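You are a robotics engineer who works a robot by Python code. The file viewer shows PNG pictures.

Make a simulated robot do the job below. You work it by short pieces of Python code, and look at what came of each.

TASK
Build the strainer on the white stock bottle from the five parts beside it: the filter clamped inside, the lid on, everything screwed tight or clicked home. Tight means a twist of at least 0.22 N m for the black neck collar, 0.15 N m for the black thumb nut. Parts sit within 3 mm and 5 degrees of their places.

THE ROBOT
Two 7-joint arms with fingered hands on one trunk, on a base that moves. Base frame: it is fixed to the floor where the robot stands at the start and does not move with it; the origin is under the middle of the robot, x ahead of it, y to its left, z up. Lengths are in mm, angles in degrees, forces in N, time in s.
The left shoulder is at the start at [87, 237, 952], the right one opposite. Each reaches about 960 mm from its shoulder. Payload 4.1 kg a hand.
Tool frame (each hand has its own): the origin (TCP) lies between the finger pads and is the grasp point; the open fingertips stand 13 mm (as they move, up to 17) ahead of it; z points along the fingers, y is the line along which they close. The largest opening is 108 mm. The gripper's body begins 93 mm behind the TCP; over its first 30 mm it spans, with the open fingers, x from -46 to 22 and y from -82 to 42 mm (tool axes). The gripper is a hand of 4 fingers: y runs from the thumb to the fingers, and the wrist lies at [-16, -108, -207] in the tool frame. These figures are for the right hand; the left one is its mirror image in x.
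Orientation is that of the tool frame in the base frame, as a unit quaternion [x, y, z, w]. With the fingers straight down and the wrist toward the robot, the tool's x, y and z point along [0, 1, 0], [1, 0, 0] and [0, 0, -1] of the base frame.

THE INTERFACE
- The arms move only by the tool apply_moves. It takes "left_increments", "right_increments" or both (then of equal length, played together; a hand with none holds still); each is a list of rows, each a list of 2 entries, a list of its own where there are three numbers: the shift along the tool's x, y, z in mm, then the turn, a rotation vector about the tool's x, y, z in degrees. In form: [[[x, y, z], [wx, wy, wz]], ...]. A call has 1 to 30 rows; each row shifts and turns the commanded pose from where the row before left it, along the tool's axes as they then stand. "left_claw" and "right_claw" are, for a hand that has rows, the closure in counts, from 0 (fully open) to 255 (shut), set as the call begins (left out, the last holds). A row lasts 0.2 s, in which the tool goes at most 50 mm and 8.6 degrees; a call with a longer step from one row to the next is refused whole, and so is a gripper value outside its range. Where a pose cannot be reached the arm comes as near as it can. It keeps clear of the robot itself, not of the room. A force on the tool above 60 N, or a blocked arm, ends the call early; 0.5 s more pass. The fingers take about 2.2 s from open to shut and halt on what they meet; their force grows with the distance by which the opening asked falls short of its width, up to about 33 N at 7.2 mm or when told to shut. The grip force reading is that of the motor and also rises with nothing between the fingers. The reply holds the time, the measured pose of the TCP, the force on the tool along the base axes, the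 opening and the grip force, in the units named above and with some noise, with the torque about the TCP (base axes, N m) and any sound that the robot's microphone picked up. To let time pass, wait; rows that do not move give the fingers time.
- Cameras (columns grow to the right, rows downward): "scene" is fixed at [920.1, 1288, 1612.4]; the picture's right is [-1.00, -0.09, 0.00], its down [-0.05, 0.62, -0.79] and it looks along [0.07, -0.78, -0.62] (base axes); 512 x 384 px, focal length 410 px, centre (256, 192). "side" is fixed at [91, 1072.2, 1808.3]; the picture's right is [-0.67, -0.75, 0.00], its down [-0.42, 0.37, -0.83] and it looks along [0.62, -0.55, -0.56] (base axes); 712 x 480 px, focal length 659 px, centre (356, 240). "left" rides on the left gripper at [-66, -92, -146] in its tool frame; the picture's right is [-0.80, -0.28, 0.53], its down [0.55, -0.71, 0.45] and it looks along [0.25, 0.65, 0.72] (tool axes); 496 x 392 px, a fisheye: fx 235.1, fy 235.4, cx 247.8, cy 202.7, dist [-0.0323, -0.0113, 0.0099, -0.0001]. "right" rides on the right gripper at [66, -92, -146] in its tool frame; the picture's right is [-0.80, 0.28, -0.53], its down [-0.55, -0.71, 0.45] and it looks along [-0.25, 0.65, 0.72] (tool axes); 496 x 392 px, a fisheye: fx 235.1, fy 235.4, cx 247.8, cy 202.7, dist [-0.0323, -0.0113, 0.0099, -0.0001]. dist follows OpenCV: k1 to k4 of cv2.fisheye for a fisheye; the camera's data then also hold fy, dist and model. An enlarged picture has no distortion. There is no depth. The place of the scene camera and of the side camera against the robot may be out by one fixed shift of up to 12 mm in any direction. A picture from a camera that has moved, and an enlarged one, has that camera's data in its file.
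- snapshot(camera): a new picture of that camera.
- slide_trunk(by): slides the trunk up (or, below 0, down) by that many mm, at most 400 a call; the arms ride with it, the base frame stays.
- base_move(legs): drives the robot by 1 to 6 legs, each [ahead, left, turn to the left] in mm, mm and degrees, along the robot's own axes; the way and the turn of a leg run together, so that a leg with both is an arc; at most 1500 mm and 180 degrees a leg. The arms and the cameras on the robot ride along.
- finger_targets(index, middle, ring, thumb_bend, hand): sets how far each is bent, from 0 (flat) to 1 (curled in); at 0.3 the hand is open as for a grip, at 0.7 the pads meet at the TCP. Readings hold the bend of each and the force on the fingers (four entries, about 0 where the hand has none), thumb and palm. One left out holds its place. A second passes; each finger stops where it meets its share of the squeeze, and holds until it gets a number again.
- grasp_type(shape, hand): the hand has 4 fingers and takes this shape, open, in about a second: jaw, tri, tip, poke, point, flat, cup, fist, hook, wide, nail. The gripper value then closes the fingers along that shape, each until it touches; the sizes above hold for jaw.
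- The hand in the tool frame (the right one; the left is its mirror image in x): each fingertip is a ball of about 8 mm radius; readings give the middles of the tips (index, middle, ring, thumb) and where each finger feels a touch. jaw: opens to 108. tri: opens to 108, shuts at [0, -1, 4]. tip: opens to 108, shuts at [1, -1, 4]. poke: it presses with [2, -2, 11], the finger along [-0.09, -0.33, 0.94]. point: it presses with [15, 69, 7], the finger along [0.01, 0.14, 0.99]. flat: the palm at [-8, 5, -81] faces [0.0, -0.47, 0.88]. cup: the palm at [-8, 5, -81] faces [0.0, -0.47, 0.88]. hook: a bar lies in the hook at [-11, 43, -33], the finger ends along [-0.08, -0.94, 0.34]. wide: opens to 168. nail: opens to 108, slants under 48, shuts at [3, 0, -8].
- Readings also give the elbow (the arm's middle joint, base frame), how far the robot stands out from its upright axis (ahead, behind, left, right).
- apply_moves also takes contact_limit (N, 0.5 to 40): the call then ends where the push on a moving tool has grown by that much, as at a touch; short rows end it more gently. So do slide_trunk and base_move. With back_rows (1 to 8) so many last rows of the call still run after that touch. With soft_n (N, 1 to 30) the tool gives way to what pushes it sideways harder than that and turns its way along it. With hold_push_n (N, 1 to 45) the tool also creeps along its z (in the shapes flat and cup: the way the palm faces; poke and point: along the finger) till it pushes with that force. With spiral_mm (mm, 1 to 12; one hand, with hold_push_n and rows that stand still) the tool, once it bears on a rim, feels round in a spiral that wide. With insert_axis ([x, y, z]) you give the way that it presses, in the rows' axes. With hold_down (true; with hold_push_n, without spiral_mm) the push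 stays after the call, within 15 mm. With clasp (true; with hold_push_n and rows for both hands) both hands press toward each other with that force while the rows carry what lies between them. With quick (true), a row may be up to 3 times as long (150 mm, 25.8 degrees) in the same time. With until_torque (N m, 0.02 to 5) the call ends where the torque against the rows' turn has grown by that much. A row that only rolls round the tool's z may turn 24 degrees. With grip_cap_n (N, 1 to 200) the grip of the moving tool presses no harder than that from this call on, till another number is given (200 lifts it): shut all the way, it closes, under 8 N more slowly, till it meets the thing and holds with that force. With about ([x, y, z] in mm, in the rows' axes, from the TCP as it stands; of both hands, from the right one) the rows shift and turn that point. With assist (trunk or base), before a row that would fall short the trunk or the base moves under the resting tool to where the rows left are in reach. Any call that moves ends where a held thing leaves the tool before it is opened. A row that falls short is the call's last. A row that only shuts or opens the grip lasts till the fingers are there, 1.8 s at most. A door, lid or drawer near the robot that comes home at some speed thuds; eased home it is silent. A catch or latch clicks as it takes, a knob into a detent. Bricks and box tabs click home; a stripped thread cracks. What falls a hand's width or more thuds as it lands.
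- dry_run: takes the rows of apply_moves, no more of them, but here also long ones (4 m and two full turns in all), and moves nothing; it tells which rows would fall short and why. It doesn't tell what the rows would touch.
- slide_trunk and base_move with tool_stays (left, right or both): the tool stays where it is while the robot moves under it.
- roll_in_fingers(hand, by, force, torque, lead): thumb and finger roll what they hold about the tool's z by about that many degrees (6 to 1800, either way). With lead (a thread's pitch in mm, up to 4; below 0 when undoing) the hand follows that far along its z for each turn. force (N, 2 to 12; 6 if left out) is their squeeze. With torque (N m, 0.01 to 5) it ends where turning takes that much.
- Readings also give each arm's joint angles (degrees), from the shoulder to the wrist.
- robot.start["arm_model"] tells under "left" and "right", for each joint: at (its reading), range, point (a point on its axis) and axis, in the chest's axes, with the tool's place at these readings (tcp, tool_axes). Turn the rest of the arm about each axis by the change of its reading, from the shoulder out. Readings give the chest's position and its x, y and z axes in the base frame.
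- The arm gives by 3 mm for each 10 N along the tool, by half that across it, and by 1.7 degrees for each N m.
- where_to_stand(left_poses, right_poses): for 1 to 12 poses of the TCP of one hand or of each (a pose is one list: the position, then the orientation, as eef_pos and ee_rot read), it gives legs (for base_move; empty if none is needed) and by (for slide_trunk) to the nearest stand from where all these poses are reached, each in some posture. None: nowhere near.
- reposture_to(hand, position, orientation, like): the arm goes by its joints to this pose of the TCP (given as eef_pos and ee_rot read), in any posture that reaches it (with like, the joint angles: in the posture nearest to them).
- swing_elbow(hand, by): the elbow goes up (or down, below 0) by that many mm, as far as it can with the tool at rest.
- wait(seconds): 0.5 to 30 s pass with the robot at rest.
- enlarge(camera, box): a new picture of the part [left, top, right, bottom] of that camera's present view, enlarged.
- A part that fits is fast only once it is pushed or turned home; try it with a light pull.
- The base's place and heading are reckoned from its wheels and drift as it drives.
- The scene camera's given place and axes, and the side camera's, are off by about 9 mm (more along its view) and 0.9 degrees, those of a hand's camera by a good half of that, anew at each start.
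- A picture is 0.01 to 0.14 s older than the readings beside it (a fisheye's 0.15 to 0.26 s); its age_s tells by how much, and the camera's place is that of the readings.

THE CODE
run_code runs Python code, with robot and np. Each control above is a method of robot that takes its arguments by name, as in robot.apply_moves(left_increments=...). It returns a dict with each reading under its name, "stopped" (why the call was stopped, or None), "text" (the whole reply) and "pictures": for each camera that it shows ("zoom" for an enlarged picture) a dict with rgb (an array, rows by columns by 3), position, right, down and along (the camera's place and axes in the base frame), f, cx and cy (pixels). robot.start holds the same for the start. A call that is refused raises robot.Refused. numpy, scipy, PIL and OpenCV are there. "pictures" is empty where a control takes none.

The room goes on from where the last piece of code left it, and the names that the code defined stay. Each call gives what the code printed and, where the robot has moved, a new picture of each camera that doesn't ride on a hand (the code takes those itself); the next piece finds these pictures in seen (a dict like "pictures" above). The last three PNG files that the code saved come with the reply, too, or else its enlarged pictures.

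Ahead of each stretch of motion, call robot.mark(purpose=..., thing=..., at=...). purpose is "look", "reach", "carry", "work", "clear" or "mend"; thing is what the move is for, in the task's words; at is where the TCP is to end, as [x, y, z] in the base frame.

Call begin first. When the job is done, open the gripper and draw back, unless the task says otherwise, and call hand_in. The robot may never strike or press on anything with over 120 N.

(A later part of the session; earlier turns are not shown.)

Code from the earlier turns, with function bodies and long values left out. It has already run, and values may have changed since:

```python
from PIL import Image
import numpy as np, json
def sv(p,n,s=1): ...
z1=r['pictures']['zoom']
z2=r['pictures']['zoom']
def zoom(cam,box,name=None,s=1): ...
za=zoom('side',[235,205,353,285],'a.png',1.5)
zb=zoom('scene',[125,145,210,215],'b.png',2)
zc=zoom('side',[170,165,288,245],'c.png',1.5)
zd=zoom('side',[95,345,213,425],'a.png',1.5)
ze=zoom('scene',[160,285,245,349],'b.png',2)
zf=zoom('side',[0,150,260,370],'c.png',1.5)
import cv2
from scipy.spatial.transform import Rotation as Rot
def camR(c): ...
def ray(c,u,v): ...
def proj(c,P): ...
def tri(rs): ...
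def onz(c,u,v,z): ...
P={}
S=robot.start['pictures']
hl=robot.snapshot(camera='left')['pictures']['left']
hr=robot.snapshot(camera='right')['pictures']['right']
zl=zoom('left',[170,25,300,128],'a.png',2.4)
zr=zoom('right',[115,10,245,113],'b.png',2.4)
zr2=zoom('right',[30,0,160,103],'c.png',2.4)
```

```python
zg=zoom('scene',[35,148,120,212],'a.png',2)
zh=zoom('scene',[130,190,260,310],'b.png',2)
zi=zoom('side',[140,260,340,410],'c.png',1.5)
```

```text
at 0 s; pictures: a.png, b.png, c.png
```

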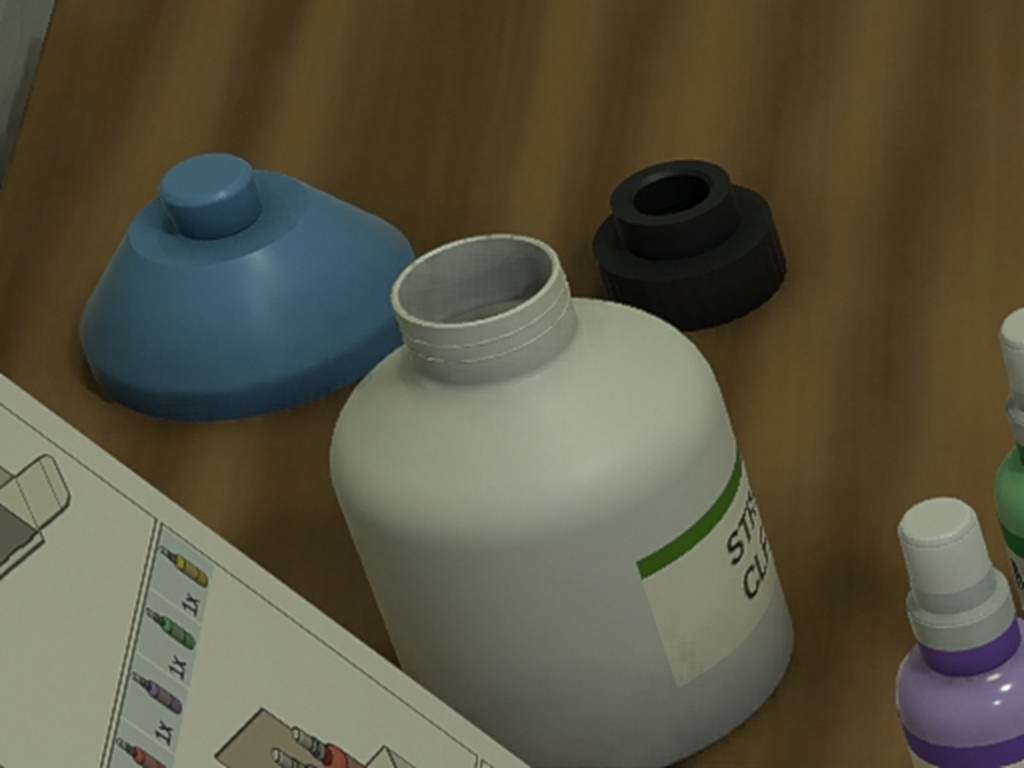

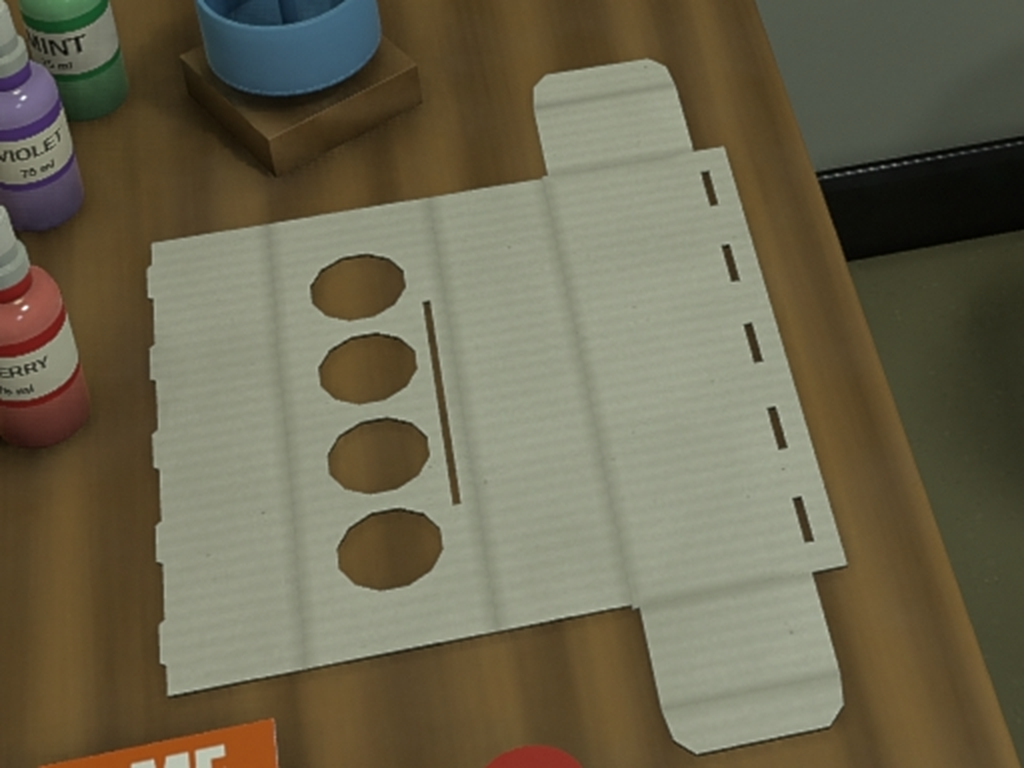

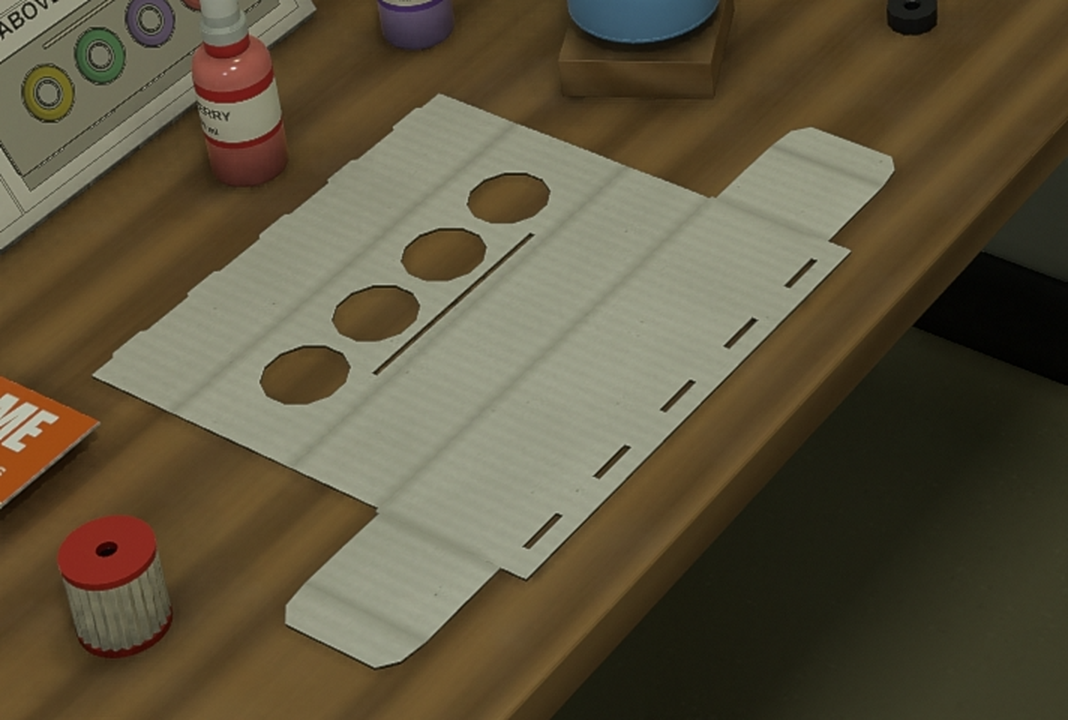

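```python
from scipy.optimize import least_squares
OBS=[]
def ob(name,cam,pic,u,v,s=1,sig=1.0): OBS.append((name,cam,{k:x for k,x in pic.items() if k!='rgb'},(u+.5)/s-.5,(v+.5)/s-.5,sig))
for n,u,v in [('nut',757,502),('stud',237,317),('cuprim',244,381),('rblue',473,178),('rwhite',632,228),('rpink',796,279),('rc1',839,373),('rc2',963,257),('rc3',307,203),('rc4',442,95),('rb1',842,464)]: ob(n,'side',za,u,v,1.5)
for n,u,v in [('nut',797,376),('stud',407,388),('cuprim',421,452),('rblue',257,246),('rwhite',454,217),('rpink',647,189),('rc1',784,238),('rc2',752,110),('rc3',135,333),('rc4',128,198),('rb1',793,326)]: ob(n,'scene',zb,u,v,2)
for n,u,v in [('neck',331,285),('collar',745,307),('lid',475,160),('mint',591,483),('violet',367,584)]: ob(n,'side',zc,u,v,1.5)
for n,u,v in [('neck',476,281),('collar',671,193),('lid',206,179),('violet',938,521)]: ob(n,'scene',zg,u,v,2)
ob('filter','side',zd,507,265,1.5);ob('filter','scene',ze,455,351,2)
for n,u,v in [('c1',440,94),('c2',93,375),('c3',526,579),('c4',851,251),('h1',509,198),('h2',444,254),('h3',376,313),('h4',305,375),('try',100,423)]: ob(n,'side',zi,u,v,1.5)
for n,u,v in [('c1',152,242),('c2',168,695),('c3',847,565),('c4',724,147),('h1',358,287),('h2',368,368),('h3',378,455),('h4',390,549),('try',274,718)]: ob(n,'scene',zh,u,v,2)
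for n,u,v in [('nut',902,721),('stud',564,702),('cuprim',591,740),('rblue',804,557),('rwhite',869,555),('rpink',942,553),('rc1',942,613),('rc2',1043,493),('rc3',724,607),('rb1',972,674),('neck',426,549),('collar',723,475),('lid',620,445),('mint',491,620),('violet',383,721),('c1',505,959),('c4',752,1053),('h1',512,1059),('h2',449,1132),('yellow',288,648),('ptop',30,484)]: ob(n,'left',zl,u,v,2.4)
for n,u,v in [('nut',758,1024),('stud',659,664),('cuprim',648,709),('rblue',939,922),('rwhite',927,973),('rpink',915,1028),('rc1',845,1039),('rc2',967,1098),('rc3',892,862),('rb1',826,1080),('neck',873,536),('collar',1057,857),('lid',1089,768),('mint',764,587),('violet',635,477),('c1',495,686),('c4',311,925),('h1',328,689),('h2',209,621),('h3',79,548),('yellow',795,409)]: ob(n,'right',zr,u,v,2.4)
for n,u,v in [('filter',406,551),('c2',764,722),('c3',520,824),('c4',992,1055),('c1',1094,918),('h4',781,798),('h3',860,842),('try',678,682)]: ob(n,'right',zr2,u,v,2.4)
ob('ptop','side',zf,436,32,1.5)
for n,u,v in [('tc1',417,213),('tc2',246,165),('stool',525,416)]: ob(n,'side',S['side'],u,v,1,1.5)
for n,u,v in [('tc1',210,126),('tc2',39,147),('stool',331,214)]: ob(n,'scene',S['scene'],u,v,1,1.5)
ob('tc1','left',hl,692,71,2,1.5);ob('tc1','right',hr,535,314,2,1.5);ob('stool','left',hl,863,351,2,2);ob('stool','right',hr,288,600,2,2)
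ob('tc2','left',zl,792,305,2.4,2)
CAMS=['scene','side','left','right']
def corr(pic,x):
    R=camR(pic); c=dict(pic); R2=R@Rot.from_rotvec(np.radians(x[3:6])).as_matrix()
    c['position']=np.array(pic['position'])+R@x[:3]; c['right'],c['down'],c['along']=R2.T
    return c
def BA(flat=()):
    names=sorted({o[0] for o in OBS}); 
    p0=[tri([ray(o[2],o[3],o[4]) for o in OBS if o[0]==n])[0] for n in names]
    def f(x):
        C={c:x[6*i:6*i+6] for i,c in enumerate(CAMS)}; Pp=dict(zip(names,x[24:].reshape(-1,3))); r=[]
        for n,c,pic,u,v,s in OBS: r+=list((proj(corr(pic,C[c]),Pp[n])[0]-[u,v])/s)
        for c in CAMS:
            r+=list(C[c]/( [9,9,12,.55,.55,.55] if c in('scene','side') else [3,3,3,.3,.3,.3]))
        for g in flat:
            zs=np.array([Pp[n][2] for n in g]); r+=list((zs-zs.mean())/0.5)
        return np.array(r)
    s=least_squares(f,np.r_[np.zeros(24),np.ravel(p0)],loss='soft_l1')
    C={c:s.x[6*i:6*i+6] for i,c in enumerate(CAMS)}; Pp=dict(zip(names,s.x[24:].reshape(-1,3)))
    res=f(s.x)[:2*len(OBS)].reshape(-1,2)
    return C,Pp,res
flat=[['c1','c2','c3','c4','h1','h2','h3','h4','tc1','tc2'],['rblue','rwhite','rpink','rc1','rc2','rc3','rc4'],['mint','violet','yellow']]
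C,PP,res=BA(flat)
np.set_printoptions(precision=2)
for k,v in C.items(): print(k,v)
for k,v in PP.items(): print(k,v)
print('rms',np.sqrt((res**2).mean()))
for o,r_ in zip(OBS,res):
    if np.abs(r_).max()>1.5: print(o[0],o[1],r_)
```

```text
scene [ 2.11  6.98  4.88 -0.33  0.24  0.3 ]
side [-1.86  3.06 -7.38  0.37 -0.63 -0.1 ]
left [-1.65 -3.32  1.9   0.13 -0.23  0.24]
right [ 0.09  3.48 -1.7   0.05 -0.3  -0.18]
c1 [1324.68  462.62  790.98]
c2 [1244.18  701.88  790.82]
c3 [996.17 619.79 790.93]
c4 [1078.04  377.54  791.09]
collar [1566.15  200.91  820.31]
cuprim [1282.65  356.93  863.74]
filter [1090.67  763.53  833.46]
h1 [1225.74  482.76  791.04]
h2 [1209.72  530.62  791.01]
h3 [1193.64  578.58  791.02]
h4 [1177.27  626.6   790.99]
lid [1680.42  231.17  839.33]
mint [1387.25  363.98  903.52]
neck [1521.42  369.48  913.11]
nut [1211.53  232.22  800.77]
ptop [1572.84  526.56 1058.05]
rb1 [1221.96  192.33  790.12]
rblue [1379.    210.19  823.37]
rc1 [1221.53  192.42  823.05]
rc2 [1245.3   124.93  823.26]
rc3 [1401.79  256.33  823.15]
rc4 [1425.7   188.23  823.17]
rpink [1268.52  171.    823.48]
rwhite [1323.66  190.74  823.48]
stool [704.04 -55.26 424.85]
stud [1283.08  356.95  885.33]
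tc1 [1219.14 -141.99  790.96]
tc2 [1819.54   68.5   790.95]
try [1197.18  718.77  803.76]
violet [1383.64  440.06  903.54]
yellow [1619.44  476.33  903.54]
rms 0.3692700128833974
rc1 right [-0.36 -2.29]
at 0 s; pictures: none, as the robot has not moved
```

```python
from PIL import ImageDraw
def cc(pic,cam): return corr(pic,C[cam])
def circ(c,r,n=72,ax=None):
    t=np.linspace(0,2*np.pi,n); P_=np.c_[r*np.cos(t),r*np.sin(t),0*t]
    if ax is not None: P_=P_@ax.T
    return P_+np.array(c,float)
def overlay(pic,cam,curves,name,s=2,gamma=1.0,crop=None):
    a=np.asarray(pic['rgb']).astype(float)/255; a=(a**gamma*255).astype(np.uint8)
    im=Image.fromarray(a).resize((int(a.shape[1]*s),int(a.shape[0]*s)),Image.LANCZOS); d=ImageDraw.Draw(im)
    c=cc(pic,cam)
    for cv in curves:
        uv=(proj(c,cv)+.5)*s-.5
        for u,v in uv: d.ellipse([u-.8,v-.8,u+.8,v+.8],fill=(255,255,0))
    if crop: im=im.crop(crop)
    im.save(name)
def rz(pic,cam,xy,u,v,s):
    # silhouette side point -> radius and height of nearest approach to a vertical axis
    o,d=ray(cc(pic,cam),(u+.5)/s-.5,(v+.5)/s-.5)
    t=np.dot(np.array(xy[:2])-o[:2],d[:2])/np.dot(d[:2],d[:2]); p=o+t*d
    return round(float(np.linalg.norm(p[:2]-xy[:2])),1),round(float(p[2]),1)
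def zfront(pic,cam,xy,r,u,v,s):
    o,d=ray(cc(pic,cam),(u+.5)/s-.5,(v+.5)/s-.5)
    a=d[:2]@d[:2]; w=o[:2]-xy[:2]; b=2*w@d[:2]; c_=w@w-r*r; t=(-b-np.sqrt(b*b-4*a*c_))/(2*a)
    return round(float((o+t*d)[2]),1)
N=PP['neck'];K=PP['collar'];L=PP['lid'];U=PP['cuprim'];F=PP['filter'];T=PP['nut']
print('neck',rz(zc,'side',N,264,290,1.5),rz(zc,'side',N,398,281,1.5),'body',rz(zc,'side',N,198,430,1.5),rz(zc,'side',N,230,640,1.5),rz(zc,'side',N,527,610,1.5))
print('neck base',zfront(zc,'side',N,19,340,364,1.5))
print('collar top',rz(zc,'side',K,696,310,1.5),rz(zc,'side',K,794,304,1.5),'bore',rz(zc,'side',K,714,309,1.5),rz(zc,'side',K,777,306,1.5),'body',rz(zc,'side',K,676,348,1.5),rz(zc,'side',K,823,338,1.5))
print('collar z',zfront(zc,'side',K,23,752,378,1.5),zfront(zc,'side',K,23,755,424,1.5),zfront(zc,'side',K,15.5,750,361,1.5))
print('lid knob',rz(zc,'side',L,439,163,1.5),rz(zc,'side',L,511,157,1.5),'body',rz(zc,'side',L,620,262,1.5),rz(zg,'scene',L,80,330,2),'top',rz(zg,'scene',L,128,238,2))
print('lid z',zfront(zc,'side',L,12,478,209,1.5),zfront(zc,'side',L,46,500,352,1.5),zfront(zc,'side',L,46,500,325,1.5))
print('cup',rz(za,'side',U,100,390,1.5),rz(za,'side',U,388,375,1.5),'inner',rz(za,'side',U,110,388,1.5),rz(za,'side',U,377,375,1.5),'stud',rz(za,'side',U,226,360,1.5),rz(za,'side',U,256,360,1.5))
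print('cup z',zfront(za,'side',U,38,255,575,1.5),'block', onz(cc(za,'side'),95/1.5,607/1.5,812),onz(cc(za,'side'),101/1.5,674/1.5,789.5))
print('filter',rz(zd,'side',F,415,283,1.5),rz(zd,'side',F,600,250,1.5),'hole',rz(zd,'side',F,486,268,1.5),rz(zd,'side',F,528,262,1.5), zfront(zd,'side',F,21,545,466,1.5))
print('nut',rz(za,'side',T,710,503,1.5),rz(za,'side',T,804,502,1.5),'hole',rz(za,'side',T,741,502,1.5),rz(za,'side',T,773,502,1.5),zfront(za,'side',T,12,758,561,1.5))
th=np.arctan2(*(PP['tc2']-PP['tc1'])[[1,0]]); print(np.degrees(th))
eu=np.array([np.cos(th),np.sin(th),0]);ev=np.array([-np.sin(th),np.cos(th),0]);O=PP['tc1']*[1,1,0]
def tb(p): p=np.array(p)-O; return np.array([p@eu,p@ev,p[2]])
def bt(u,v,z): return O+u*eu+v*ev+[0,0,z]
for k in ['neck','collar','lid','cuprim','filter','nut','mint','violet','yellow','ptop','stool','rc1','rc4','c1','c3']: print(k,tb(PP[k]))
print('robot',tb([0,0,0]))
```

```text
neck (19.4, 914.5) (20.0, 911.6) body (45.1, 870.1) (46.2, 793.9) (44.9, 789.3)
neck base 896.5
collar top (16.0, 821.1) (16.0, 819.8) bore (10.2, 820.8) (10.4, 819.6) body (23.9, 807.5) (24.3, 806.0)
collar z 806.7 789.1 808.8
lid knob (12.0, 839.9) (11.9, 839.1) body (43.8, 794.5) (43.0, 805.2) top (23.4, 828.4)
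lid z 827.2 790.8 801.2
cup (40.1, 866.6) (40.1, 861.8) inner (37.3, 866.9) (37.1, 862.0) stud (4.5, 871.6) (3.8, 870.6)
cup z 824.0 block [1282.8   412.57  812.  ] [1281.85  413.8   789.5 ]
filter (19.9, 836.4) (20.3, 830.3) hole (4.5, 834.4) (4.6, 832.6) 789.9
nut (13.7, 801.4) (13.6, 800.2) hole (4.7, 801.2) (4.6, 800.6) 788.4
19.31971163425763
neck [454.47 382.66 913.11]
collar [440.92 208.78 820.31]
lid [558.76 199.54 839.33]
cuprim [225.   449.81 863.74]
filter [178.35 897.03 833.46]
nut [116.63 355.66 800.77]
mint [326.05 421.86 903.52]
violet [347.81 494.86 903.54]
yellow [582.32 451.07 903.54]
ptop [ 554.97  513.88 1058.05]
stool [-457.39  252.26  424.85]
rc1 [112.9  314.79 823.05]
rc4 [304.18 243.28 823.17]
c1 [299.63 535.65 790.98]
c3 [ 41.62 792.65 790.93]
robot [-1103.51   537.34     0.  ]
at 0 s; pictures: none, as the robot has not moved
```

```python
zj=zoom('scene',[260,170,512,360],'a.png',2.2)
zk=zoom('side',[330,200,712,480],'b.png',1.6)
zm=zoom('scene',[310,0,512,190],'c.png',2.2)
```

```text
at 0 s; pictures: a.png, b.png, c.png
```

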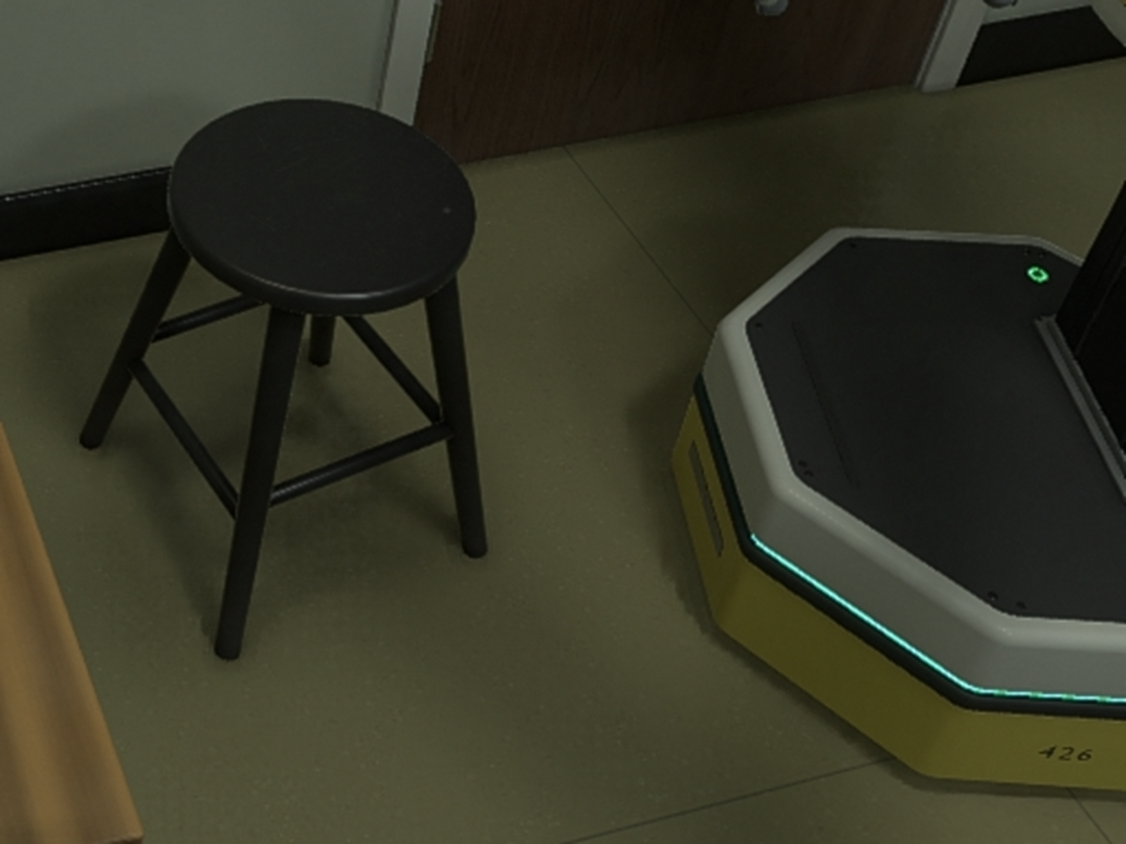

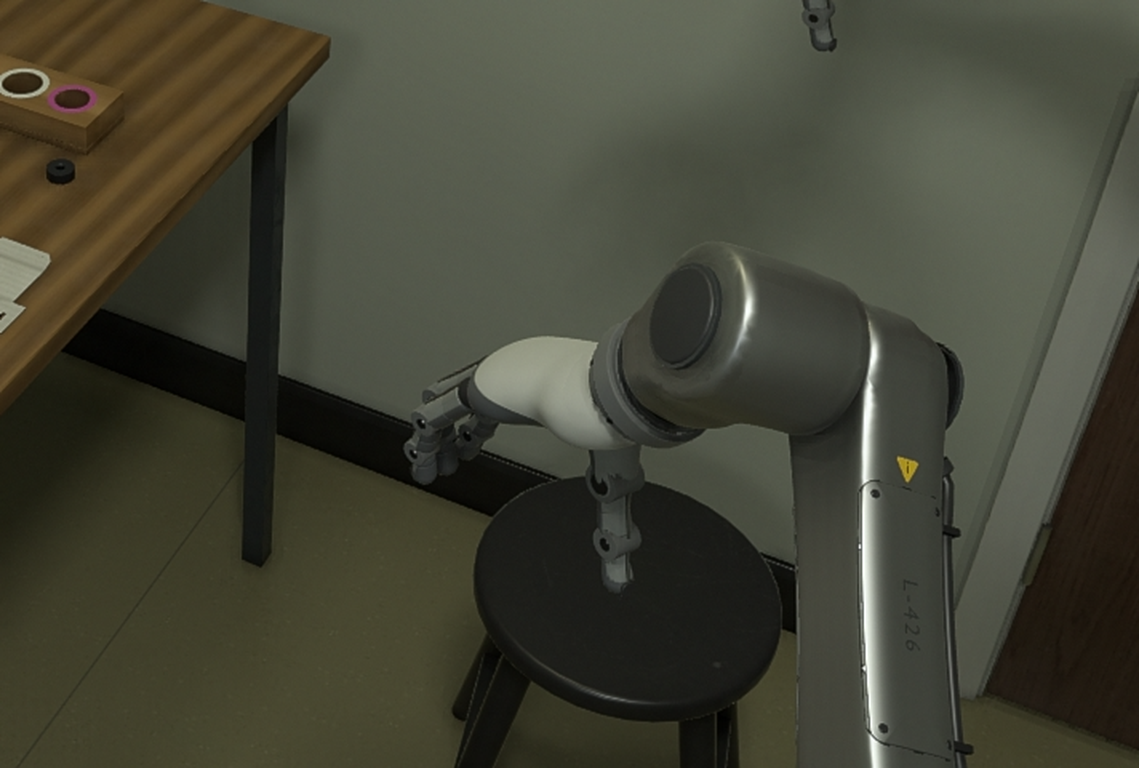

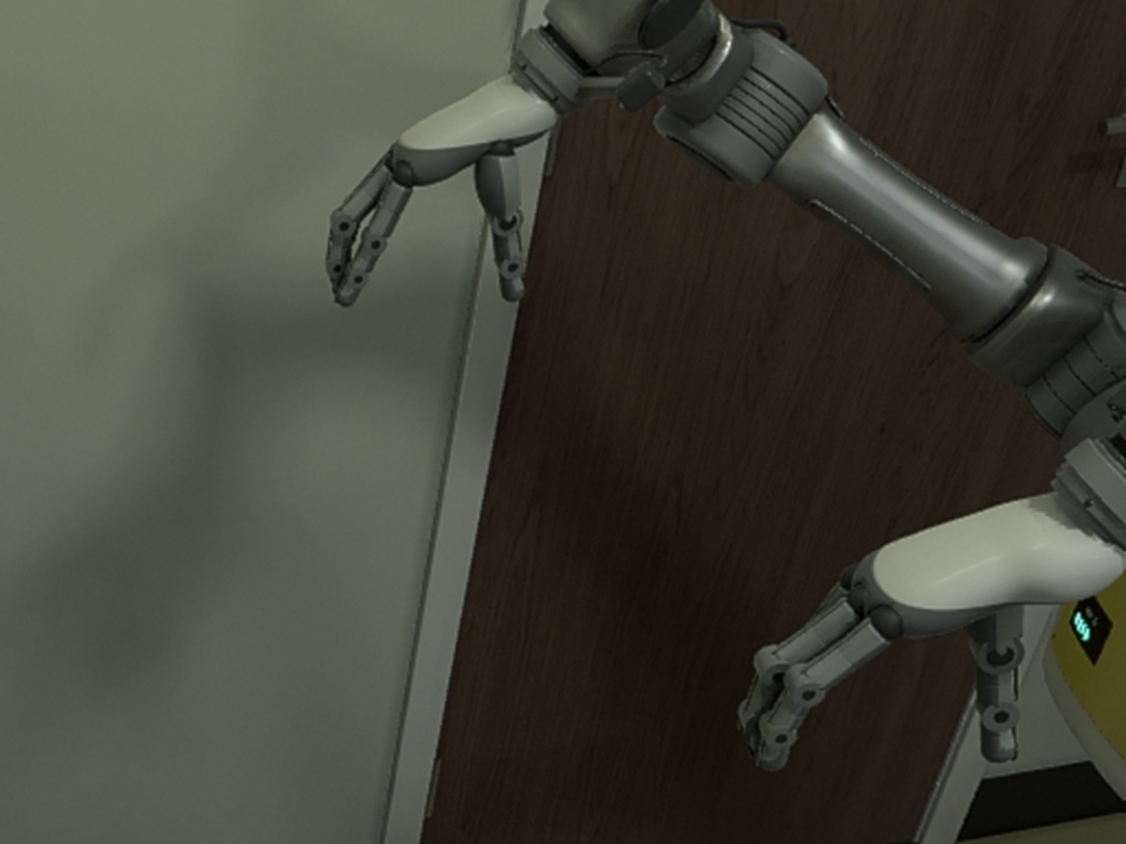

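```python
np.set_printoptions(precision=0)
c=cc(zj,'scene')
for n,u,v,z in [('foot1',91,443,0),('foot2',228,654,0),('foot3',475,551,0),('foot4',320,360,0),('base a',672,462,30),('base b',715,622,30),('base c',930,777,30),('base d',1126,788,30),('wall',0,260,0),('wall',460,166,0),('wall',1126,58,0)]:
    p=onz(c,u/2.2,v/2.2,z); print(n,p,tb(p))
for z in [200,250,300]:
    print(z,[onz(c,u/2.2,v/2.2,z) for u,v in [(722,325),(780,490),(1000,632),(835,230),(1045,240),(1040,322),(1126,505)]])
c=cc(zk,'side')
for n,u,v,z in [('leg',257,566,0),('wall',62,350,0),('wall',490,515,0)]:
    p=onz(c,u/1.6,v/1.6,z); print(n,p,tb(p))
c=cc(S['side'],'side')
for n,u,v,z in [('tc3',180,473,790),('tray',152,458,830),('posterBL',62,361,790),('posterBR',194,262,790)]:
    p=onz(c,u,v,z); print(n,p,tb(p))
c=cc(hl,'left')
for n,u,v,z in [('legA',530,566,0),('legB',547,549,0),('corner',640,218,0),('wall',990,375,0),('leg',741,307,0),('legback',622,254,0),('legC',350,733,0)]:
    p=onz(c,u/2,v/2,z); print(n,p,tb(p))
c=cc(hr,'right')
for n,u,v,z in [('legA',80,364,0),('legB',63,357,0)]:
    p=onz(c,u/2,v/2,z); print(n,p,tb(p))
```

```text
foot1 [916. -99.  -0.] [-271.  141.   -0.]
foot2 [766. 170.   0.] [-324.  444.    0.]
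foot3 [498.  19.   0.] [-627.  390.    0.]
foot4 [ 648. -249.   -0.] [-575.   88.   -0.]
base a [274. -97.  30.] [-877.  355.   30.]
base b [274. 113.  30.] [-808.  553.   30.]
base c [111. 273.  30.] [-908.  758.   30.]
base d [-68. 270.  30.] [-1079.   814.    30.]
wall [1043. -391.    0.] [-249. -177.    0.]
wall [ 438. -624.    0.] [-896. -196.    0.]
wall [-554. -944.    0.] [-1939.  -170.     0.]
200 [array([ 250., -143.,  200.]), array([246.,  80., 200.]), array([ 90., 230., 200.]), array([  88., -306.,  200.]), array([-143., -308.,  200.]), array([ -90., -175.,  200.]), array([-82.,  72., 200.])]
250 [array([274., -92., 250.]), array([270., 123., 250.]), array([119., 268., 250.]), array([ 118., -250.,  250.]), array([-105., -251.,  250.]), array([ -54., -123.,  250.]), array([-46., 115., 250.])]
300 [array([298., -41., 300.]), array([294., 166., 300.]), array([149., 305., 300.]), array([ 147., -193.,  300.]), array([ -67., -195.,  300.]), array([-18., -71., 300.]), array([-11., 158., 300.])]
leg [1235.  -76.    0.] [37. 56.  0.]
wall [1734. -148.    0.] [ 484. -176.    0.]
wall [1093. -373.    0.] [-195. -176.    0.]
tc3 [872. 824. 790.] [  -8. 1027.  790.]
tray [903. 856. 830.] [  32. 1047.  830.]
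posterBL [1301.  877.  790.] [415. 934. 790.]
posterBR [1438.  474.  790.] [410. 509. 790.]
legA [898. 866.   0.] [  30. 1057.    0.]
legB [920. 798.   0.] [ 29. 986.   0.]
corner [1875.  -81.    0.] [ 639. -160.    0.]
wall [ 538. -586.    0.] [-790. -194.    0.]
leg [1242.  -88.    0.] [39. 43.  0.]
legback [1756.   84.    0.] [582.  36.   0.]
legC [ 580. 1766.    0.] [  28. 2012.    0.]
legA [933. 801.   0.] [ 41. 985.   0.]
legB [910. 869.   0.] [  42. 1056.    0.]
at 0 s; pictures: none, as the robot has not moved
```

```python
AM=robot.start['arm_model']
def FK(h,q):
    m=AM[h]; R=np.eye(3); t=np.zeros(3); pts=[]; axs=[]
    for i in range(7):
        a=np.array(m['axis'][i]); a=a/np.linalg.norm(a); p=np.array(m['point'][i])
        pts.append(R@p+t); axs.append(R@a)
        Ri=Rot.from_rotvec(a*np.radians(q[i]-m['at'][i])).as_matrix()
        t=R@(p-Ri@p)+t; R=R@Ri
    T0=np.array(m['tool_axes']).T
    return R@np.array(m['tcp'])+t,R@T0,np.array(pts),np.array(axs)
def IK(h,p,R,q0,w=0.02,iters=60,qn=None):
    q=np.array(q0,float); rg=np.array(AM[h]['range']); mid=rg.mean(1); half=(rg[:,1]-rg[:,0])/2
    for it in range(iters):
        pp,RR,pts,axs=FK(h,q)
        e=np.r_[(p-pp)/200,Rot.from_matrix(R@RR.T).as_rotvec()]
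        J=np.vstack([np.cross(axs,pp-pts).T/200,axs.T])
        Jp=J.T@np.linalg.inv(J@J.T+1e-3*np.eye(6))
        g=-((q-mid)/half)**5*w*10 if it<iters-10 else np.zeros(7)
        dq=Jp@e+(np.eye(7)-Jp@J)@g
        dq*=min(1,0.25/max(1e-9,np.abs(dq).max()))
        q=np.clip(q+np.degrees(dq),rg[:,0]+3,rg[:,1]-3)
    pp,RR,pts,axs=FK(h,q)
    return q,np.linalg.norm(p-pp)+np.degrees(np.linalg.norm(Rot.from_matrix(R@RR.T).as_rotvec()))*3,pts
def Rdown(yaw):  # tool y along azimuth yaw (deg), z down
    a=np.radians(yaw); y=np.array([np.cos(a),np.sin(a),0]); z=np.array([0,0,-1.]); return np.c_[np.cross(y,z),y,z]
def Rz(a): return Rot.from_euler('z',a,degrees=True).as_matrix()
def Rside(az,pitch,hand='left'): # z along azimuth az pitched down; index on top
    a=np.radians(az);b=np.radians(pitch); z=np.array([np.cos(a)*np.cos(b),np.sin(a)*np.cos(b),-np.sin(b)])
    y=np.array([-np.sin(a),np.cos(a),0])*(1 if hand=='left' else -1); return np.c_[np.cross(y,z),y,z]
def test(stand,h,poses,q0=None,verbose=True):
    u,v,hd,by=stand; Rc=Rz(hd); c0=np.array([u,v,943+by])+Rc@[4,0,0]
    q=AM[h]['at'] if q0 is None else q0; out=[]
    for n,p,R in poses:
        q,e,pts=IK(h,Rc.T@(np.array(p,float)-c0),Rc.T@R,q)
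        out.append(e)
        if verbose: print(f'{n:12s} e={e:5.1f}',q,'elb',Rc@pts[3]+c0)
    return out
RP=[('collar%d'%y,(441,209,808),Rdown(y)) for y in (30,60,90)]+[('neck%d'%y,(454,383,915),Rdown(y)) for y in (90,60,30,0,-30,-60)]+[('cup%d'%y,(225,450,850),Rdown(y)) for y in (-60,0,60,80)]+[('nut',(117,356,805),Rdown(0)),('nuttop',(454,383,1000),Rdown(30)),('lid',(559,200,842),Rdown(10)),('lid40',(559,200,842),Rdown(40))]
LP=[('filter',(178,897,835),Rdown(-40)),('filtertop',(454,383,1040),Rdown(-50)),('filterin',(454,383,980),Rdown(-50)),('hold',(454,383,950),Rside(-60,20))]
for st in [(-220,770,-19.3,200),(-220,770,-10,200)]:
    print(st); test(st,'right',RP); test(st,'left',LP)
```

```text
(-220, 770, -19.3, 200)
collar30     e=416.3 [  76.   25.  -62.    5.  -66.   72. -169.] elb [ 128.  351. 1092.]
collar60     e=459.8 [  80.   33. -144.   23.   20.   61. -169.] elb [  97.  296. 1100.]
collar90     e=739.3 [  75.   30. -144.   23.   87.  112. -169.] elb [  95.  307. 1063.]
neck90       e=624.4 [  79.   25. -144.   23.   86.  112. -169.] elb [ 116.  335. 1075.]
neck60       e=660.0 [  86.   28. -144.   23.   83.  112. -169.] elb [ 124.  333. 1129.]
neck30       e=695.1 [  93.   29. -144.   17.   75.  112. -166.] elb [ 128.  337. 1178.]
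neck0        e=  0.0 [  87.   50.  -90.   71.  -93.   43. -154.] elb [  50.  239. 1203.]
neck-30      e=  0.0 [  94.   45.  -95.   74. -109.   58. -111.] elb [  77.  272. 1230.]
neck-60      e=  0.0 [  98.   36. -100.   66. -106.   74.  -85.] elb [ 111.  322. 1238.]
cup-60       e=  0.0 [ 100.   44. -108.  116. -115.   83.  -42.] elb [  79.  285. 1261.]
cup0         e=  0.0 [  80.   66.  -88.  123. -130.   55. -109.] elb [ -42.  174. 1193.]
cup60        e=185.2 [  44.   55.  -43.  100.  -88.   66. -169.] elb [ -85.  183. 1013.]
cup80        e=266.8 [  43.   43.  -33.   89.  -89.   86. -169.] elb [-43. 227. 966.]
nut          e=  0.0 [  36.   84.  -53.  130. -132.   49. -131.] elb [-229.  133. 1122.]
nuttop       e=135.2 [  75.   44.  -51.   58.  -88.   68. -169.] elb [  59.  246. 1134.]
lid          e=491.8 [  86.   11.  -65.    5.  -70.   68. -169.] elb [ 166.  449. 1130.]
lid40        e=440.1 [  84.   26. -144.   19.   17.   56. -169.] elb [ 124.  336. 1112.]
filter       e=283.0 [-22.  74. -23. 141.  16. -69.  52.] elb [ -13. 1334. 1034.]
filtertop    e=  0.0 [ 90.  16. -62.  67.  62. -70.  39.] elb [ 290.  793. 1168.]
filterin     e=  0.0 [ 88.  16. -70.  69.  62. -63.  43.] elb [ 294.  802. 1151.]
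hold         e=  0.0 [ 42.  -8. -38.  75. -37. -63. 137.] elb [137. 784. 875.]
(-220, 770, -10, 200)
collar30     e=300.9 [  56.   48.  -35.   23.  -82.   65. -169.] elb [  80.  253. 1046.]
collar60     e=561.7 [  77.   29.  -54.    5.  -74.   86. -169.] elb [ 185.  384. 1113.]
collar90     e=674.0 [  76.   20.  -79.    5.  -62.   94. -169.] elb [ 195.  441. 1076.]
neck90       e=461.5 [  81.   32. -126.    9.    1.   89. -169.] elb [ 178.  370. 1109.]
neck60       e=298.2 [  66.   44.  -42.   40.  -80.   79. -169.] elb [ 120.  283. 1084.]
neck30       e=124.5 [  60.   57.  -49.   69.  -89.   60. -169.] elb [  57.  220. 1092.]
neck0        e=  0.0 [  82.   65.  -85.   81.  -99.   45. -149.] elb [  60.  218. 1202.]
neck-30      e=  0.0 [  90.   59.  -93.   84. -113.   61. -107.] elb [  91.  249. 1231.]
neck-60      e=  0.0 [  95.   51. -100.   77. -109.   77.  -80.] elb [ 130.  297. 1246.]
cup-60       e=  0.0 [  96.   56. -108.  123. -118.   86.  -38.] elb [ 107.  272. 1254.]
cup0         e=  0.0 [  71.   78.  -81.  130. -133.   58. -107.] elb [ -30.  166. 1190.]
cup60        e=178.3 [  31.   65.  -32.  107.  -88.   64. -169.] elb [ -80.  172. 1019.]
cup80        e=256.7 [  31.   51.  -21.   97.  -89.   87. -169.] elb [-38. 219. 955.]
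nut          e=  0.0 [   3.   92.  -25.  134. -133.   46. -128.] elb [-223.  138. 1142.]
nuttop       e=115.8 [  66.   58.  -46.   69.  -89.   68. -169.] elb [  65.  220. 1128.]
lid          e=426.4 [  81.   28.  -55.    5.  -76.   65. -169.] elb [ 194.  403. 1132.]
lid40        e=564.0 [  77.   19.  -93.    5.  -47.   81. -169.] elb [ 197.  448. 1074.]
filter       e=219.6 [  5.  66. -41. 141.  22. -77.  48.] elb [  -2. 1318.  970.]
filtertop    e=  0.0 [ 98.   1. -65.  49.  70. -64.  30.] elb [ 233.  773. 1190.]
filterin     e=  0.0 [ 95.   1. -73.  51.  71. -58.  34.] elb [ 238.  781. 1167.]
hold         e=  0.0 [ 50. -13. -47.  65. -33. -60. 143.] elb [134. 796. 907.]
at 0 s; pictures: none, as the robot has not moved
```

```python
def best(stand,h,p,R,seeds):
    u,v,hd,by=stand; Rc=Rz(hd); c0=np.array([u,v,943+by])+Rc@[4,0,0]; rg=np.array(AM[h]['range']); b=None
    for s_ in seeds:
        q,e,pts=IK(h,Rc.T@(np.array(p,float)-c0),Rc.T@R,s_,iters=40)
        m=min((q-rg[:,0]).min(),(rg[:,1]-q).min())
        sc=e*10-m
        if b is None or sc<b[0]: b=(sc,e,m,q,Rc@pts[3]+c0)
    return b
SR=[[87,50,-90,71,-93,43,-154],[70,55,-50,70,-100,70,-130]]
SL=[[88,16,-70,69,62,-63,43],[52,99,-7,120,98,-92,43],[42,-8,-38,75,-37,-63,137]]
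RP=[('collar%d'%y,(441,209,808),Rdown(y)) for y in (-15,-30,-45)]+[('neck%d'%y,(454,383,915),Rdown(y)) for y in (10,0,-30,-60)]+[('cup%d'%y,(225,450,850),Rdown(y)) for y in (-60,)]+[('nut',(117,356,805),Rdown(-30)),('nuttop',(454,383,1000),Rdown(-20)),('lid-30',(559,200,842),Rdown(-30)),('lid-45',(559,200,842),Rdown(-45)),('lid-60',(559,200,842),Rdown(-60))]
LP=[('filter%d'%y,(178,897,835),Rdown(y)) for y in (0,-30,-60)]+[('filtertop',(454,383,1040),Rdown(-50)),('hold60',(454,383,950),Rside(-60,20)),('hold80',(454,383,950),Rside(-80,30))]
for st in [(-220,770,-19.3,200),(-170,740,-10,200),(-170,740,0,200)]:
    print(st)
    for h,PS,SS in (('right',RP,SR),('left',LP,SL)):
        for n,p,R in PS:
            b=best(st,h,p,R,SS); print(f'  {n:10s} e={b[1]:5.1f} m={b[2]:4.0f}',b[3],b[4])
```

```text
(-220, 770, -19.3, 200)
  collar-15  e=  0.0 m=  10 [  73.   52.  -86.   54.  -92.   36. -162.] [  19.  212. 1123.]
  collar-30  e=  0.0 m=  38 [  78.   50.  -94.   56. -103.   40. -134.] [  36.  224. 1148.]
  collar-45  e=  0.0 m=  51 [  81.   47.  -96.   56. -110.   49. -114.] [  54.  239. 1155.]
  neck10     e= 13.9 m=   3 [  80.   50.  -79.   69.  -90.   46. -169.] [  43.  230. 1167.]
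  neck0      e=  0.0 m=  18 [  87.   50.  -88.   71.  -94.   44. -154.] [  50.  238. 1199.]
  neck-30    e=  0.0 m=  52 [  94.   45.  -95.   74. -109.   58. -111.] [  77.  272. 1231.]
  neck-60    e=  0.0 m=  41 [  97.   36. -100.   66. -107.   74.  -85.] [ 111.  322. 1238.]
  cup-60     e=  0.0 m=  28 [  98.   45. -106.  116. -116.   84.  -43.] [  77.  279. 1253.]
  nut        e=  0.0 m=   8 [  49.   77.  -65.  136. -144.   77.  -91.] [-168.  137. 1117.]
  nuttop     e=  0.0 m=  44 [  98.   50.  -91.   74. -100.   58. -128.] [  54.  258. 1264.]
  lid-30     e=226.3 m=   3 [  78.   15.  -97.    5.  -61.   49. -169.] [ 146.  410. 1069.]
  lid-45     e=125.6 m=   3 [  81.   18.  -86.    5.  -89.   48. -158.] [ 149.  399. 1100.]
  lid-60     e=182.7 m=   3 [  75.   20.   -1.   19. -161.   65. -132.] [ 131.  355. 1098.]
  filter0    e=128.0 m=   3 [ -11.   -8.  -21.  141.  -32. -112.   10.] [-134.  925.  767.]
  filter-30  e=287.2 m=   3 [-19.  62. -26. 141.  10. -85.  53.] [ -33. 1307.  960.]
  filter-60  e=211.7 m=   3 [ 25. 103. -77. 141.   5. -34.  63.] [  88. 1313. 1210.]
  filtertop  e=  0.0 m=  41 [ 94.  18. -70.  68.  69. -66.  42.] [ 292.  799. 1194.]
  hold60     e=  0.0 m=  17 [ 44.  -6. -42.  76. -35. -65. 139.] [151. 792. 880.]
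  hold80     e=  0.0 m=  28 [ 48.   5. -44.  85.  -5. -60. 118.] [205. 838. 904.]
(-170, 740, -10, 200)
  collar-15  e=  0.0 m=  35 [  73.   73.  -94.   80. -106.   33. -137.] [  52.  150. 1179.]
  collar-30  e=  0.0 m=  46 [  75.   71.  -93.   83. -118.   44. -113.] [  66.  157. 1180.]
  collar-45  e=  0.0 m=  42 [  77.   68.  -94.   83. -122.   55.  -96.] [  85.  168. 1182.]
  neck10     e=  0.0 m=  19 [  84.   69.  -89.   92.  -97.   41. -153.] [  85.  173. 1219.]
  neck0      e=  0.0 m=  37 [  87.   68.  -92.   95. -105.   45. -135.] [  93.  181. 1232.]
  neck-30    e=  0.0 m=  48 [  92.   62.  -94.   96. -116.   65.  -96.] [ 128.  211. 1246.]
  neck-60    e=  0.0 m=  35 [  97.   53. -101.   89. -110.   80.  -70.] [ 169.  259. 1262.]
  cup-60     e=  0.0 m=  13 [  98.   51. -110.  131. -116.   90.  -26.] [ 179.  271. 1257.]
  nut        e=111.5 m=   3 [  28.   89.  -53.  141. -150.   81.  -80.] [-114.  106. 1137.]
  nuttop     e=  0.0 m=  48 [  97.   68.  -91.   96. -107.   63. -114.] [  97.  198. 1279.]
  lid-30     e=  0.0 m=  35 [  78.   56.  -91.   53. -100.   43. -137.] [ 145.  215. 1160.]
  lid-45     e=  0.0 m=  50 [  77.   53.  -86.   52. -112.   55. -118.] [ 158.  227. 1153.]
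  lid-60     e=  0.0 m=  46 [  80.   49.  -90.   48. -113.   63. -104.] [ 178.  251. 1156.]
  filter0    e=154.1 m=   3 [ -16.   -3.  -32.  141.  -32. -112.   11.] [-140.  935.  769.]
  filter-30  e=323.3 m=   3 [-19.  57. -30. 141.   9. -88.  42.] [ -87. 1281.  931.]
  filter-60  e=267.3 m=   3 [ 30. 101. -82. 141.   9. -36.  53.] [  55. 1325. 1203.]
  filtertop  e=  0.0 m=  35 [ 97.  12. -71.  74.  69. -65.  47.] [ 315.  807. 1203.]
  hold60     e=  0.0 m=  13 [ 43. -10. -52.  80. -33. -68. 141.] [171. 797. 875.]
  hold80     e=  0.0 m=  23 [ 49.   0. -52.  89.  -5. -63. 121.] [226. 843. 902.]
(-170, 740, 0, 200)
  collar-15  e=  0.0 m=  39 [  66.   88.  -92.   87. -109.   30. -133.] [  64.  149. 1197.]
  collar-30  e=  0.0 m=  44 [  67.   86.  -89.   90. -120.   43. -110.] [  76.  154. 1194.]
  collar-45  e=  0.0 m=  40 [  69.   83.  -90.   91. -124.   55.  -93.] [  95.  163. 1193.]
  neck10     e=  0.0 m=  22 [  79.   85.  -88.  100.  -99.   40. -150.] [  93.  168. 1230.]
  neck0      e=  0.0 m=  40 [  82.   84.  -90.  103. -108.   45. -132.] [ 101.  173. 1236.]
  neck-30    e=  0.0 m=  39 [  87.   77.  -92.  105. -119.   67.  -94.] [ 139.  199. 1244.]
  neck-60    e=  0.0 m=  32 [  94.   68. -100.   99. -112.   83.  -67.] [ 185.  243. 1260.]
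  cup-60     e=  0.0 m=   5 [  93.   63. -110.  139. -118.   94.  -22.] [ 212.  266. 1244.]
  nut        e=182.8 m=   3 [   9.  104.  -45.  141. -156.   75.  -66.] [ -67.  124. 1218.]
  nuttop     e=  0.0 m=  40 [  93.   83.  -89.  104. -108.   66. -113.] [ 105.  187. 1274.]
  lid-30     e=  0.0 m=  41 [  73.   73.  -91.   63. -103.   42. -131.] [ 154.  199. 1178.]
  lid-45     e=  0.0 m=  54 [  76.   70.  -93.   63. -110.   52. -111.] [ 171.  213. 1182.]
  lid-60     e=  0.0 m=  52 [  78.   66.  -95.   60. -111.   61.  -98.] [ 191.  232. 1182.]
  filter0    e= 95.5 m=   3 [  -9.   -9.  -35.  141.  -31. -112.    6.] [-131.  901.  769.]
  filter-30  e=242.5 m=   3 [  5.  53. -46. 141.  14. -91.  45.] [ -48. 1270.  899.]
  filter-60  e=200.3 m=   3 [  6.  59. -34. 141.  45. -74.  16.] [ -40. 1297.  938.]
  filtertop  e=  0.0 m=  20 [104.  -3. -72.  58.  76. -60.  37.] [ 258.  789. 1214.]
  hold60     e=  0.0 m=   7 [ 50. -16. -60.  71. -29. -64. 146.] [160. 806. 907.]
  hold80     e=  0.0 m=  16 [ 56.  -7. -60.  79.  -2. -57. 124.] [210. 852. 935.]
at 0 s; pictures: none, as the robot has not moved
```

```python
np.set_printoptions(precision=1)
def zback(pic,cam,xy,r,u,v,s):
    o,d=ray(cc(pic,cam),(u+.5)/s-.5,(v+.5)/s-.5)
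    a=d[:2]@d[:2]; w=o[:2]-xy[:2]; b=2*w@d[:2]; c_=w@w-r*r; t=(-b+np.sqrt(b*b-4*a*c_))/(2*a)
    return round(float((o+t*d)[2]),1)
print('floor',zback(za,'side',U,37.2,262,412,1.5),zback(zb,'scene',U,37.2,465,472,2))
OCT=np.array([(275,113),(113,275),(-113,275),(-289,113),(-289,-113),(-113,-275),(113,-275),(275,-113)],float)
def clr(u,v,hd):
    out=[]
    for p,r in (((-324,444),17),((-627,390),17),((38,986),21)):
        q=Rz(hd)[:2,:2].T@(np.array(p)-[u,v]); ds=[]
        for a,b in zip(OCT,np.roll(OCT,-1,0)):
            t=np.clip((q-a)@(b-a)/((b-a)@(b-a)),0,1); ds.append(np.linalg.norm(q-a-t*(b-a)))
        out.append(round(min(ds)-r))
    return out
RP=[('collar',(441,209,808),Rdown(-25))]+[('neck%d'%y,(454,383,915),Rdown(y)) for y in (0,-60)]+[('cup-60',(225,450,850),Rdown(-60)),('nut-30',(117,356,805),Rdown(-30)),('nut-60',(117,356,805),Rdown(-60)),('lid-35',(559,200,842),Rdown(-35))]
LP=[('filtertop',(454,383,1050),Rdown(-50)),('hold60',(454,383,950),Rside(-60,25)),('hold80',(454,383,950),Rside(-80,30))]
for st in [(-225,775,0,200),(-215,768,-5,200),(-215,768,-5,260)]:
    print(st,clr(*st[:3]))
    for h,PS,SS in (('right',RP,SR),('left',LP,SL)):
        for n,p,R in PS:
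            b=best(st,h,p,R,SS); print(f'  {n:10s} e={b[1]:5.1f} m={b[2]:4.0f}',b[3].round(),b[4].round())
for y in (0,-20,-40):
    b=best((-450,790,-5,220),'left',(178,897,835),Rdown(y),SL); print(y,b[1:3],b[3].round(),b[4].round())
path=[np.array([bt(u,v,0) for u in np.arange(-1100,0,15)]) for v in (800,1075,1300)]
overlay(hl,'left',path,'a.png',2); overlay(S['side'],'side',path,'b.png',1.5); overlay(S['scene'],'scene',path,'c.png',2)
```

```text
floor 827.5 828.0
(-225, 775, 0, 200) [39, 260, 40]
  collar     e=  0.0 m=  39 [  67.   81.  -91.   73. -104.   34. -133.] [  49.  202. 1178.]
  neck0      e=  0.0 m=  26 [  79.   80.  -88.   88.  -99.   42. -146.] [  67.  217. 1222.]
  neck-60    e=  0.0 m=  37 [  92.   67.  -98.   86. -112.   78.  -77.] [ 140.  284. 1247.]
  cup-60     e=  0.0 m=  14 [  89.   71. -104.  130. -121.   91.  -38.] [ 117.  258. 1237.]
  nut-30     e= 46.7 m=   3 [  15.  102.  -45.  141. -149.   67.  -75.] [-114.  158. 1211.]
  nut-60     e= 23.2 m=   3 [  42.   92.  -69.  141. -139.   92.  -49.] [ -47.  164. 1172.]
  lid-35     e=  0.0 m=  28 [  71.   62.  -87.   40.  -95.   44. -144.] [ 144.  274. 1144.]
  filtertop  e= 34.1 m=   3 [112. -20. -70.  15.  93. -57.   9.] [ 129.  726. 1208.]
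  hold60     e=  0.0 m=   4 [ 64. -19. -61.  52. -17. -59. 150.] [135. 804. 975.]
  hold80     e=  0.0 m=  12 [ 65. -11. -59.  60.   3. -45. 127.] [166. 847. 981.]
(-215, 768, -5, 200) [40, 263, 39]
  collar     e=  0.0 m=  41 [  71.   74.  -92.   72. -106.   36. -131.] [  48.  193. 1173.]
  neck0      e=  0.0 m=  27 [  83.   73.  -90.   87. -100.   43. -145.] [  69.  212. 1221.]
  neck-60    e=  0.0 m=  37 [  94.   59. -100.   83. -111.   78.  -77.] [ 141.  283. 1250.]
  cup-60     e=  0.0 m=  16 [  92.   63. -106.  128. -119.   90.  -36.] [ 123.  262. 1243.]
  nut-30     e= 41.6 m=   3 [  22.   95.  -47.  141. -147.   72.  -81.] [-132.  139. 1170.]
  nut-60     e= 14.3 m=   3 [  69.   84.  -97.  141. -139.   91.  -42.] [ -11.  166. 1192.]
  lid-35     e=  0.0 m=  29 [  74.   55.  -88.   38.  -96.   44. -143.] [ 143.  271. 1141.]
  filtertop  e=  0.0 m=  15 [106.  -8. -69.  36.  82. -60.  23.] [ 195.  751. 1213.]
  hold60     e=  0.0 m=   9 [ 58. -14. -56.  63. -21. -64. 145.] [153. 804. 943.]
  hold80     e=  0.0 m=  17 [ 59.  -6. -55.  70.  -1. -52. 124.] [186. 848. 951.]
(-215, 768, -5, 260) [40, 263, 39]
  collar     e=  0.0 m=  44 [  67.   70.  -94.   68. -109.   31. -128.] [  64.  203. 1202.]
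  neck0      e=  0.0 m=  31 [  80.   70.  -94.   85. -104.   37. -141.] [  83.  218. 1259.]
  neck-60    e=  0.0 m=  40 [  88.   56. -100.   82. -114.   75.  -74.] [ 153.  288. 1275.]
  cup-60     e=  0.0 m=  19 [  85.   59. -107.  125. -126.   89.  -33.] [ 140.  269. 1256.]
  nut-30     e=  0.0 m=   4 [  16.   87.  -49.  140. -157.   72.  -82.] [-132.  140. 1172.]
  nut-60     e=  0.0 m=   7 [  61.   78.  -98.  137. -147.   90.  -39.] [   8.  172. 1206.]
  lid-35     e=  0.0 m=  27 [  70.   51.  -87.   32.  -95.   40. -145.] [ 151.  286. 1162.]
  filtertop  e=  0.0 m=  15 [100.  -8. -73.  40.  77. -56.  27.] [ 206.  762. 1239.]
  hold60     e=  0.0 m=   7 [ 53. -16. -57.  55. -29. -57. 149.] [131. 802. 980.]
  hold80     e=  0.0 m=  15 [ 54.  -8. -56.  64.  -7. -45. 125.] [162. 844. 983.]
0 (np.float64(5.179450144238038e-13), np.float64(24.79310489116277)) [ 40.  42. -53. 119.  23. -90.  73.] [ -82. 1207.  962.]
-20 (np.float64(1.1686951056382297e-12), np.float64(24.381896845538904)) [ 42.  50. -55. 120.  32. -74.  58.] [ -86. 1243.  996.]
-40 (np.float64(2.8259529291898624e-13), np.float64(26.3046406882129)) [ 42.  53. -53. 118.  45. -62.  34.] [ -91. 1258. 1010.]
at 0 s; pictures: a.png, b.png, c.png
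```

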